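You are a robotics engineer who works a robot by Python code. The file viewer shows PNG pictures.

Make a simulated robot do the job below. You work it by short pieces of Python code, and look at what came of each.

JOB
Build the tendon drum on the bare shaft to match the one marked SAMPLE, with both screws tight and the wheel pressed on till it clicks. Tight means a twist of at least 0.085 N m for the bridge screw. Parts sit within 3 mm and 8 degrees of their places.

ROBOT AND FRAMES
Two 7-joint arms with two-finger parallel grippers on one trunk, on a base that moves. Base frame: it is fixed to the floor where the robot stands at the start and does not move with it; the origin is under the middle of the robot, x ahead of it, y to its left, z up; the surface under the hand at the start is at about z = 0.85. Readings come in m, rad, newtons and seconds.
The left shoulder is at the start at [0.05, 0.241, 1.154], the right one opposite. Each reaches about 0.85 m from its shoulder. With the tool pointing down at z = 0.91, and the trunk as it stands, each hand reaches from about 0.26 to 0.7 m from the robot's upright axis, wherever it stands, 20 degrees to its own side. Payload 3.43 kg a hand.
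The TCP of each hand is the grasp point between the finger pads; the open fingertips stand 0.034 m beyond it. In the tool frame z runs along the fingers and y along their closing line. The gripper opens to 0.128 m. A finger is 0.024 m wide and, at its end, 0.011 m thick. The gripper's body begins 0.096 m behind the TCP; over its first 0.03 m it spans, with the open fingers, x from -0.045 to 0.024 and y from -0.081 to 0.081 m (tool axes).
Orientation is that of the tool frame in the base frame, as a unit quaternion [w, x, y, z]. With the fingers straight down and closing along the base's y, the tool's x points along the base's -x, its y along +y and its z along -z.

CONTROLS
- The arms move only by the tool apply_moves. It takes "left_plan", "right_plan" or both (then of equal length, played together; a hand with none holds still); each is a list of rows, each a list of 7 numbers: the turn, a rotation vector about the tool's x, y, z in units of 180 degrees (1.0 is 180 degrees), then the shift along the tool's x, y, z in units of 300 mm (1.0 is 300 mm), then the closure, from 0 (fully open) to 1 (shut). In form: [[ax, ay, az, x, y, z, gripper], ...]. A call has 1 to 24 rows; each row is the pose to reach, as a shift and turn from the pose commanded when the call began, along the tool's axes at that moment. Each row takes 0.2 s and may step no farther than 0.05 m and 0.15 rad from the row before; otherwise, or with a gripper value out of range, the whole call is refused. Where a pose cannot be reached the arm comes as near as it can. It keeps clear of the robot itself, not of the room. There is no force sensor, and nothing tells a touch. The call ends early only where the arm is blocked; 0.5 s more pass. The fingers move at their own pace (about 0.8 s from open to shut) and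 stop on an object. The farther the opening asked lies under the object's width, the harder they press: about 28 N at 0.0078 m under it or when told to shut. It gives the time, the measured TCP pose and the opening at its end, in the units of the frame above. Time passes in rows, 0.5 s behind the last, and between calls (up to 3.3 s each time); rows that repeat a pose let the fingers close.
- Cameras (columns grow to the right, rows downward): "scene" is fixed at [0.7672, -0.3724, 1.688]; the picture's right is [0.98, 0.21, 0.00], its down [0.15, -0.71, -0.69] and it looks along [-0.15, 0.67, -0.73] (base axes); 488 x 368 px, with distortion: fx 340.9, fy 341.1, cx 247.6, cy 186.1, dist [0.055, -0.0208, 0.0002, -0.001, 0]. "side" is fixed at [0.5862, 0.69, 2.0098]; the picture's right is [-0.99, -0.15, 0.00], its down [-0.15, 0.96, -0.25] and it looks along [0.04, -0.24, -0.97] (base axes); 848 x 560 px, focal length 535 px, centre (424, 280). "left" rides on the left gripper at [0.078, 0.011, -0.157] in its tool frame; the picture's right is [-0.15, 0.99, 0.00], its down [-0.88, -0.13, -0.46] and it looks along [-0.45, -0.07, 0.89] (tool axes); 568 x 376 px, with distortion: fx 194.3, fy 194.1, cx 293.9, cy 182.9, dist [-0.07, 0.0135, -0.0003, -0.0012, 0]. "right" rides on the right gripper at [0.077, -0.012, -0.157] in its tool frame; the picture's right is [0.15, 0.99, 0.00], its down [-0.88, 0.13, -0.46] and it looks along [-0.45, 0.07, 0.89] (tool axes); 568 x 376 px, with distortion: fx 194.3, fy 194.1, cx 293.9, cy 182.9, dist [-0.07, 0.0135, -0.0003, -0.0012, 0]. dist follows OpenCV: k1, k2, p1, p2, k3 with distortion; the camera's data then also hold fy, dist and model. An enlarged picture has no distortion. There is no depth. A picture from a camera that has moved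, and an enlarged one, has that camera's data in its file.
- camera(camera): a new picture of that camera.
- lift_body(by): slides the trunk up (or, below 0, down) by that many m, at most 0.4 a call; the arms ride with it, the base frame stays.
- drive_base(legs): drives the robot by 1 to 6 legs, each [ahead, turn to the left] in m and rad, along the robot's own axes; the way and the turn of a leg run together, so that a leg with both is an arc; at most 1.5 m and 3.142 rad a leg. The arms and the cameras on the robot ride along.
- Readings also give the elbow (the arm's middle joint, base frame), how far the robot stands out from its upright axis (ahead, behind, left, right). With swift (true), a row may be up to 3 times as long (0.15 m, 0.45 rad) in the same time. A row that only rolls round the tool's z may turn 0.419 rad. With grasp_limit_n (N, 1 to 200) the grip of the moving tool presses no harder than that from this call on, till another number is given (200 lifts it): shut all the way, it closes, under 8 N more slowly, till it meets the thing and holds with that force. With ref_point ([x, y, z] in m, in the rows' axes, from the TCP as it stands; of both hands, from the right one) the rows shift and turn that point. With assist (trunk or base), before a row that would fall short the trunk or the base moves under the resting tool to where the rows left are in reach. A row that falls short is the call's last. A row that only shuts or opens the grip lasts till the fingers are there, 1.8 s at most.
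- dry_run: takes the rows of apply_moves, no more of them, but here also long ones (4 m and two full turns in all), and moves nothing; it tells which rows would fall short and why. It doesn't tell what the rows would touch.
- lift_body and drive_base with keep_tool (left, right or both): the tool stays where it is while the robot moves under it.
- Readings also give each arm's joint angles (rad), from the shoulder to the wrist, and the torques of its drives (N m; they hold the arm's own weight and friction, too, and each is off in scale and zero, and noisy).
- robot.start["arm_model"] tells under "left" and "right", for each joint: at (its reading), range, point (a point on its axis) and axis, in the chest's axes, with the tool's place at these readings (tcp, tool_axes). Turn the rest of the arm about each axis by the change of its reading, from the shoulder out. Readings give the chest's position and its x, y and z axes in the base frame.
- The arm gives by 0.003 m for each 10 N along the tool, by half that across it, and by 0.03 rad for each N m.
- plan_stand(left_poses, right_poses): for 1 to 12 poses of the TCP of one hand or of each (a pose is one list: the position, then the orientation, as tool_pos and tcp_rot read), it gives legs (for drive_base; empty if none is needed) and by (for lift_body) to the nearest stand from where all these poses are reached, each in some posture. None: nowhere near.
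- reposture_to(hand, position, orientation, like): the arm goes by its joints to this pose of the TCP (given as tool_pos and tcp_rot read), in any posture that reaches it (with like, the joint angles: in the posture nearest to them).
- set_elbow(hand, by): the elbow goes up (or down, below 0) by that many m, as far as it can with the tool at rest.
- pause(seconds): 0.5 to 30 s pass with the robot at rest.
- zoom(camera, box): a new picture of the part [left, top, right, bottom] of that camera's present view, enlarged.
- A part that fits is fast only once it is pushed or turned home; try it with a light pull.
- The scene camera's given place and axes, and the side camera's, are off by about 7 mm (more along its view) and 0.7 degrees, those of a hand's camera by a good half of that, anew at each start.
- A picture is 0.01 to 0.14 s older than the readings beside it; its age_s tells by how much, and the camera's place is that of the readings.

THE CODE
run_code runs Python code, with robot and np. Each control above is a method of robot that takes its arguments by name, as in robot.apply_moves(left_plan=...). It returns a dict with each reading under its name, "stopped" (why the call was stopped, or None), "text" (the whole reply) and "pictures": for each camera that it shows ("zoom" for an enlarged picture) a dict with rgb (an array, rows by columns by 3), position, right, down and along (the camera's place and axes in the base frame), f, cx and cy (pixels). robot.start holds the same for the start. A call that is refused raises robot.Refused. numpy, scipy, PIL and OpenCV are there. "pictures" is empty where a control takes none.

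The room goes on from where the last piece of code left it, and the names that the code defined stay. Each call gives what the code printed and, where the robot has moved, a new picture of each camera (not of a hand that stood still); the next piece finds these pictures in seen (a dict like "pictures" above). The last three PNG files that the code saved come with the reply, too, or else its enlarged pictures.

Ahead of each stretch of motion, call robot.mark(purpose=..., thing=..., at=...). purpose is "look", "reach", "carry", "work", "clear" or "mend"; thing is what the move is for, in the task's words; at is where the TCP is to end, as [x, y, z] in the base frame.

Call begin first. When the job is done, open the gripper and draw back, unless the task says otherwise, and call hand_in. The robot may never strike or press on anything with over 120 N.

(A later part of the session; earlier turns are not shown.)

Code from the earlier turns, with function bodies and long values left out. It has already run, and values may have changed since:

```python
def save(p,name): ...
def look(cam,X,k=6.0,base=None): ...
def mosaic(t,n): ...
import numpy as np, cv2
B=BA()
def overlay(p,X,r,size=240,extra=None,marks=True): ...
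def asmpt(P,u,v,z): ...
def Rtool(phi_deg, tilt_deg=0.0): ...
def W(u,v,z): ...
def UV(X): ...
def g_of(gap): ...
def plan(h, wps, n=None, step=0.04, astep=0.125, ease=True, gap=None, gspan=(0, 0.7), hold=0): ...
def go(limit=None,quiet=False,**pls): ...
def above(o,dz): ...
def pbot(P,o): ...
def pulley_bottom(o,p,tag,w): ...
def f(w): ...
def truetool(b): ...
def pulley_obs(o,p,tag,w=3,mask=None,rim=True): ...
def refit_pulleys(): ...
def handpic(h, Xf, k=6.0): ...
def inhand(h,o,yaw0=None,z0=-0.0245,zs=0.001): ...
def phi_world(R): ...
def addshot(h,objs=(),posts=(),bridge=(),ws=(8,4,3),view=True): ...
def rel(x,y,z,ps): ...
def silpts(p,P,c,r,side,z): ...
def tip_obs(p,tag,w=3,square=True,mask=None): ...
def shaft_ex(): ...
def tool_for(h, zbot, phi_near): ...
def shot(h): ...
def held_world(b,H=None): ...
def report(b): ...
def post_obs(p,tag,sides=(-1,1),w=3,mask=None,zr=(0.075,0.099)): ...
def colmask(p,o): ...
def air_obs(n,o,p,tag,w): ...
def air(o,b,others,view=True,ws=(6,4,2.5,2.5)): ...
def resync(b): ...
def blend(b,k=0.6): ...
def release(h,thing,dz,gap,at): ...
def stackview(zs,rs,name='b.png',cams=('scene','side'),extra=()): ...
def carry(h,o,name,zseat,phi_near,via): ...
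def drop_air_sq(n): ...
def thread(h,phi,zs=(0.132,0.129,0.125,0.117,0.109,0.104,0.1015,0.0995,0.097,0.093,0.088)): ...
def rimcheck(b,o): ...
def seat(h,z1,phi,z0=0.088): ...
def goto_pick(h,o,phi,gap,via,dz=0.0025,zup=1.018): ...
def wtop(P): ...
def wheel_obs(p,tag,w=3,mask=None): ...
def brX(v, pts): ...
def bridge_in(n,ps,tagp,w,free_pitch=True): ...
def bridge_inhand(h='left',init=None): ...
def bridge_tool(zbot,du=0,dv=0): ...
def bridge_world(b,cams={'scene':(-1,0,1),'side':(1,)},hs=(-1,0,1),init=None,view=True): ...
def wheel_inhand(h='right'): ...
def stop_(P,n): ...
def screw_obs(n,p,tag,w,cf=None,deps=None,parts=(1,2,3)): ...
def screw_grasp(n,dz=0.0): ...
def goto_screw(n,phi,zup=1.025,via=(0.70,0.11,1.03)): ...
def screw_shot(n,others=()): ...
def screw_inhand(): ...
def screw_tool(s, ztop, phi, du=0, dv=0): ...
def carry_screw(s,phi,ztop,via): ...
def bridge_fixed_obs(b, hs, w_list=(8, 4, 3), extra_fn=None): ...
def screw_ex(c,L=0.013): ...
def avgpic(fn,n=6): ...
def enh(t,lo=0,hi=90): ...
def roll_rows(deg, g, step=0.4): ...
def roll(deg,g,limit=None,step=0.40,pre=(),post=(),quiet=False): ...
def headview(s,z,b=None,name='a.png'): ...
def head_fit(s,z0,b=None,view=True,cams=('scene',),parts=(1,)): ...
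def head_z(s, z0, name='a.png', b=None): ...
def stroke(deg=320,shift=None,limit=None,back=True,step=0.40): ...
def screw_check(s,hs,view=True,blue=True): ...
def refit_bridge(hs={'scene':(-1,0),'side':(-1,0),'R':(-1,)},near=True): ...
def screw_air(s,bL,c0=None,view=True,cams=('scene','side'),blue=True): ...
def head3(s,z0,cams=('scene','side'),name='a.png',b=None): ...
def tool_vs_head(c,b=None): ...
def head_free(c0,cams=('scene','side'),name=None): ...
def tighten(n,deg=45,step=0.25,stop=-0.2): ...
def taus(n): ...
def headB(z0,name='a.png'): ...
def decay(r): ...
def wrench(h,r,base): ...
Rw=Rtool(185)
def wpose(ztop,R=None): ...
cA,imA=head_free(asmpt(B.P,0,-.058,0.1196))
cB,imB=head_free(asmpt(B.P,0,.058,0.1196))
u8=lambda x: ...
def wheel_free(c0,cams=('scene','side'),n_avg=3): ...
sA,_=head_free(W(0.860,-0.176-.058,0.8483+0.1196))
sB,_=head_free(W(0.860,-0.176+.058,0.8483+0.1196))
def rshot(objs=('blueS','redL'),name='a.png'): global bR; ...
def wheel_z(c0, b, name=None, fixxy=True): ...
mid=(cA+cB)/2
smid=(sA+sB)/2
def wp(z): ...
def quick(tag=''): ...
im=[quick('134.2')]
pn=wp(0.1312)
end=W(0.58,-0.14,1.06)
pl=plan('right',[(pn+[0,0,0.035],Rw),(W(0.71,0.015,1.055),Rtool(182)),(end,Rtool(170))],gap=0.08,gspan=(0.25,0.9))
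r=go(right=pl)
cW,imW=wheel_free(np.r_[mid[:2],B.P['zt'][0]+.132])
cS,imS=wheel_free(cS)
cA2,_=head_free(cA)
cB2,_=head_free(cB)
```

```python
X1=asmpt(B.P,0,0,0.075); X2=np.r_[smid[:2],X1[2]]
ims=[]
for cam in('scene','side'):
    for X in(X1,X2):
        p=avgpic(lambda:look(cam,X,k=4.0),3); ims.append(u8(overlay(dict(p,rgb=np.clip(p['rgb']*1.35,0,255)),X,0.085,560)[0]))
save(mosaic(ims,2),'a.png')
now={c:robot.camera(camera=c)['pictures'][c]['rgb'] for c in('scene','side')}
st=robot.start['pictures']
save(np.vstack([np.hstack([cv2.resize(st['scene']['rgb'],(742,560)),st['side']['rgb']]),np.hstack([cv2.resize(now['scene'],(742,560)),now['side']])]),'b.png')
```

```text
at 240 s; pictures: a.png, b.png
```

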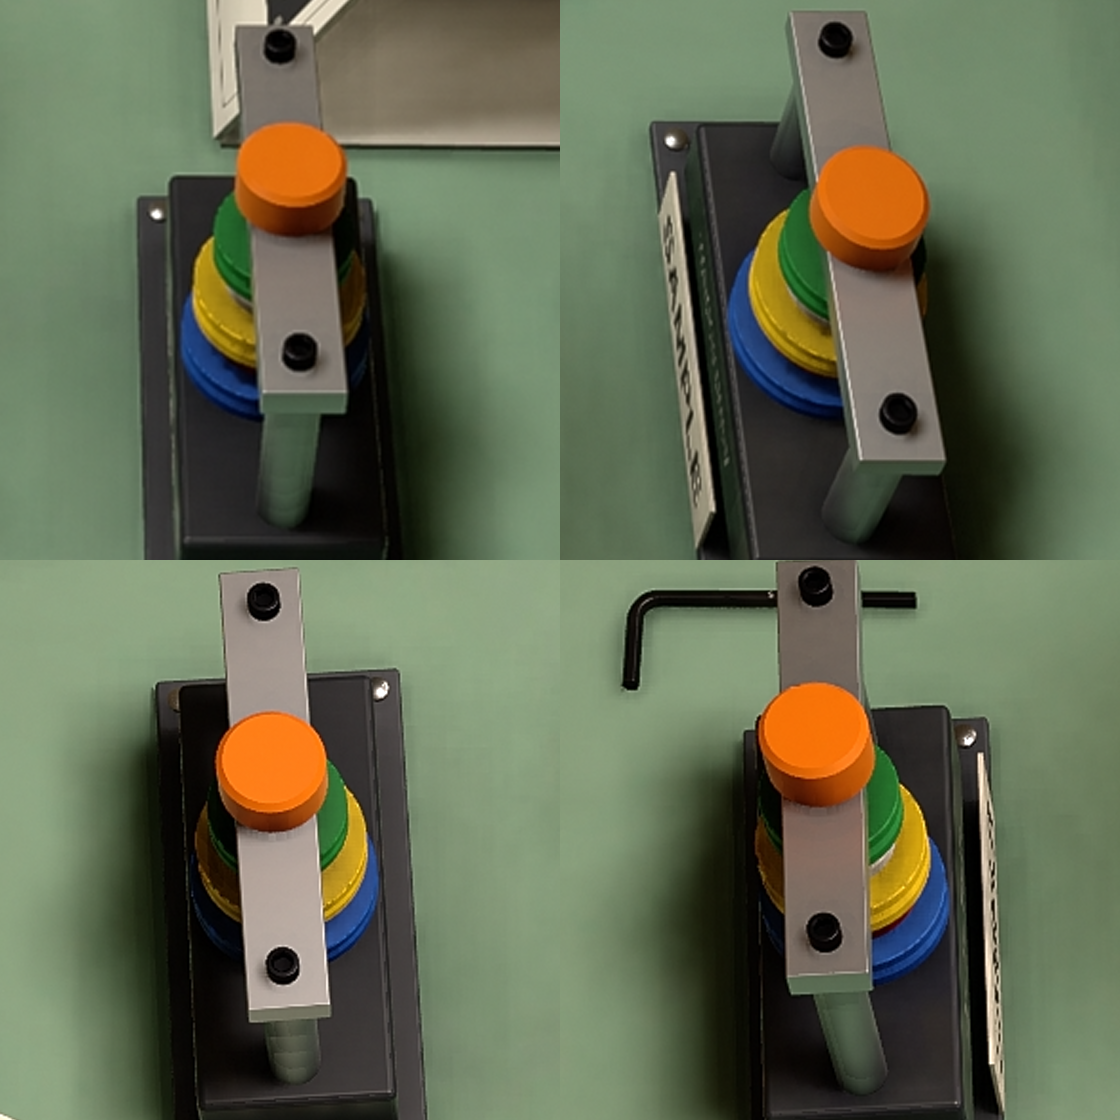

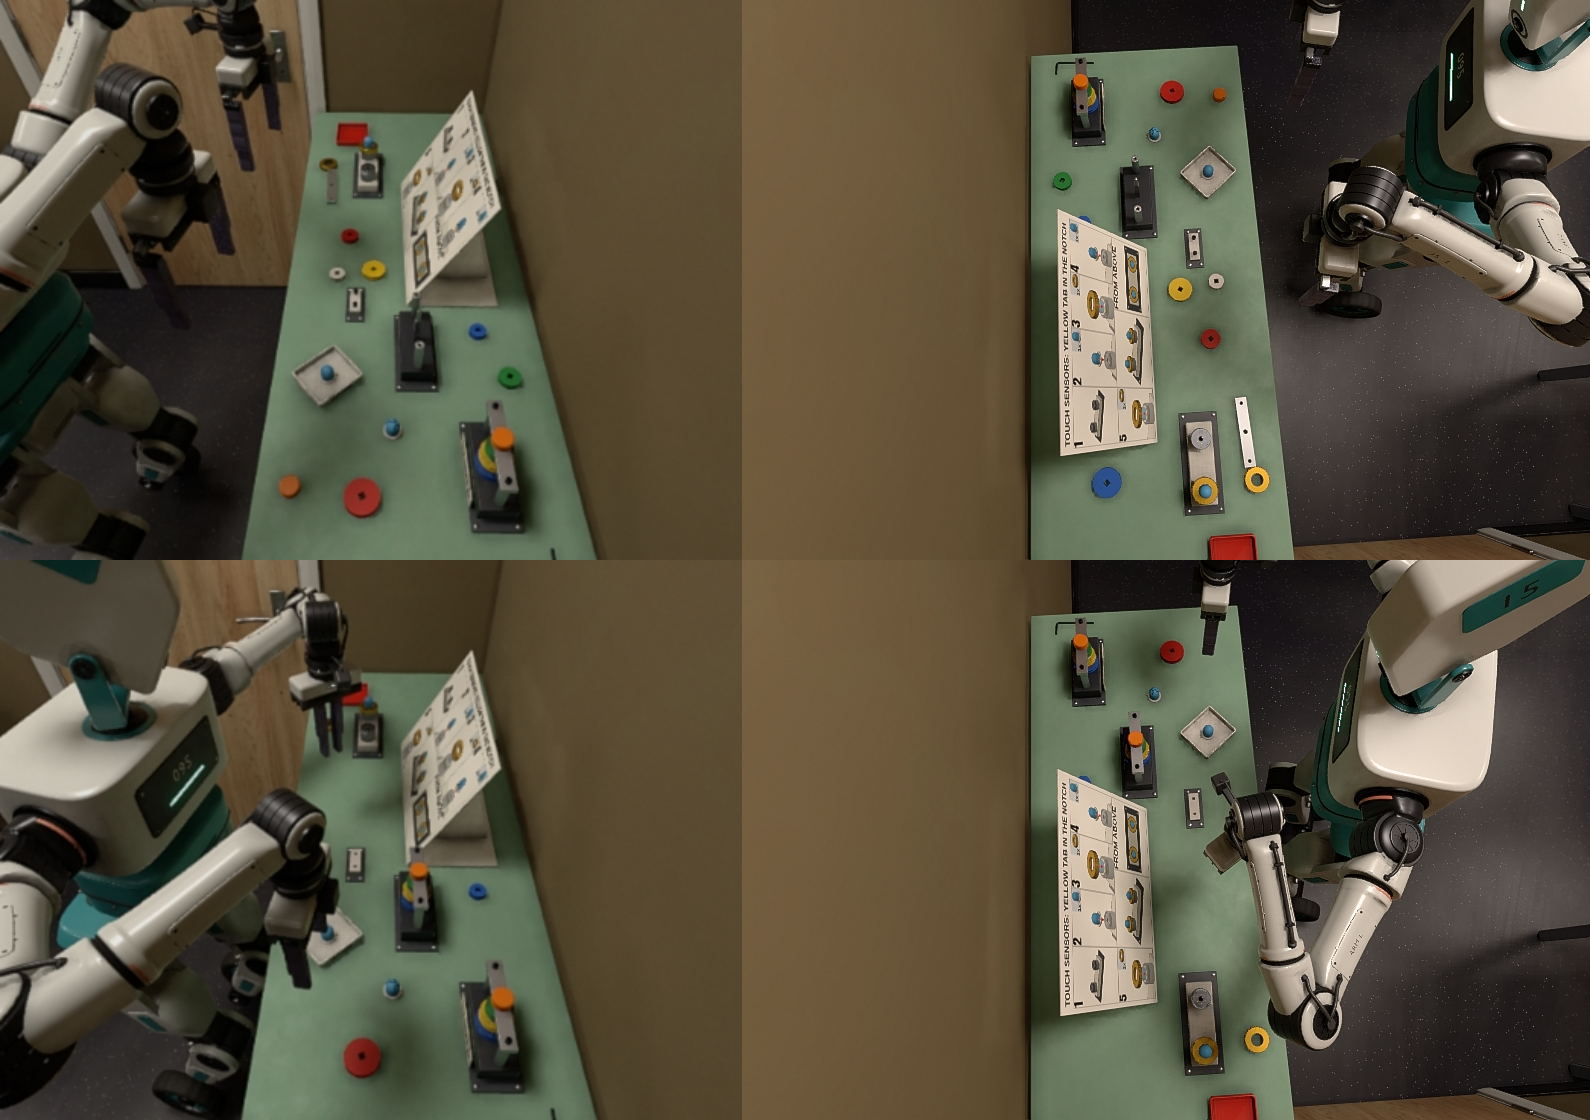

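Request:
hand_in()

```text
Handed in.
```

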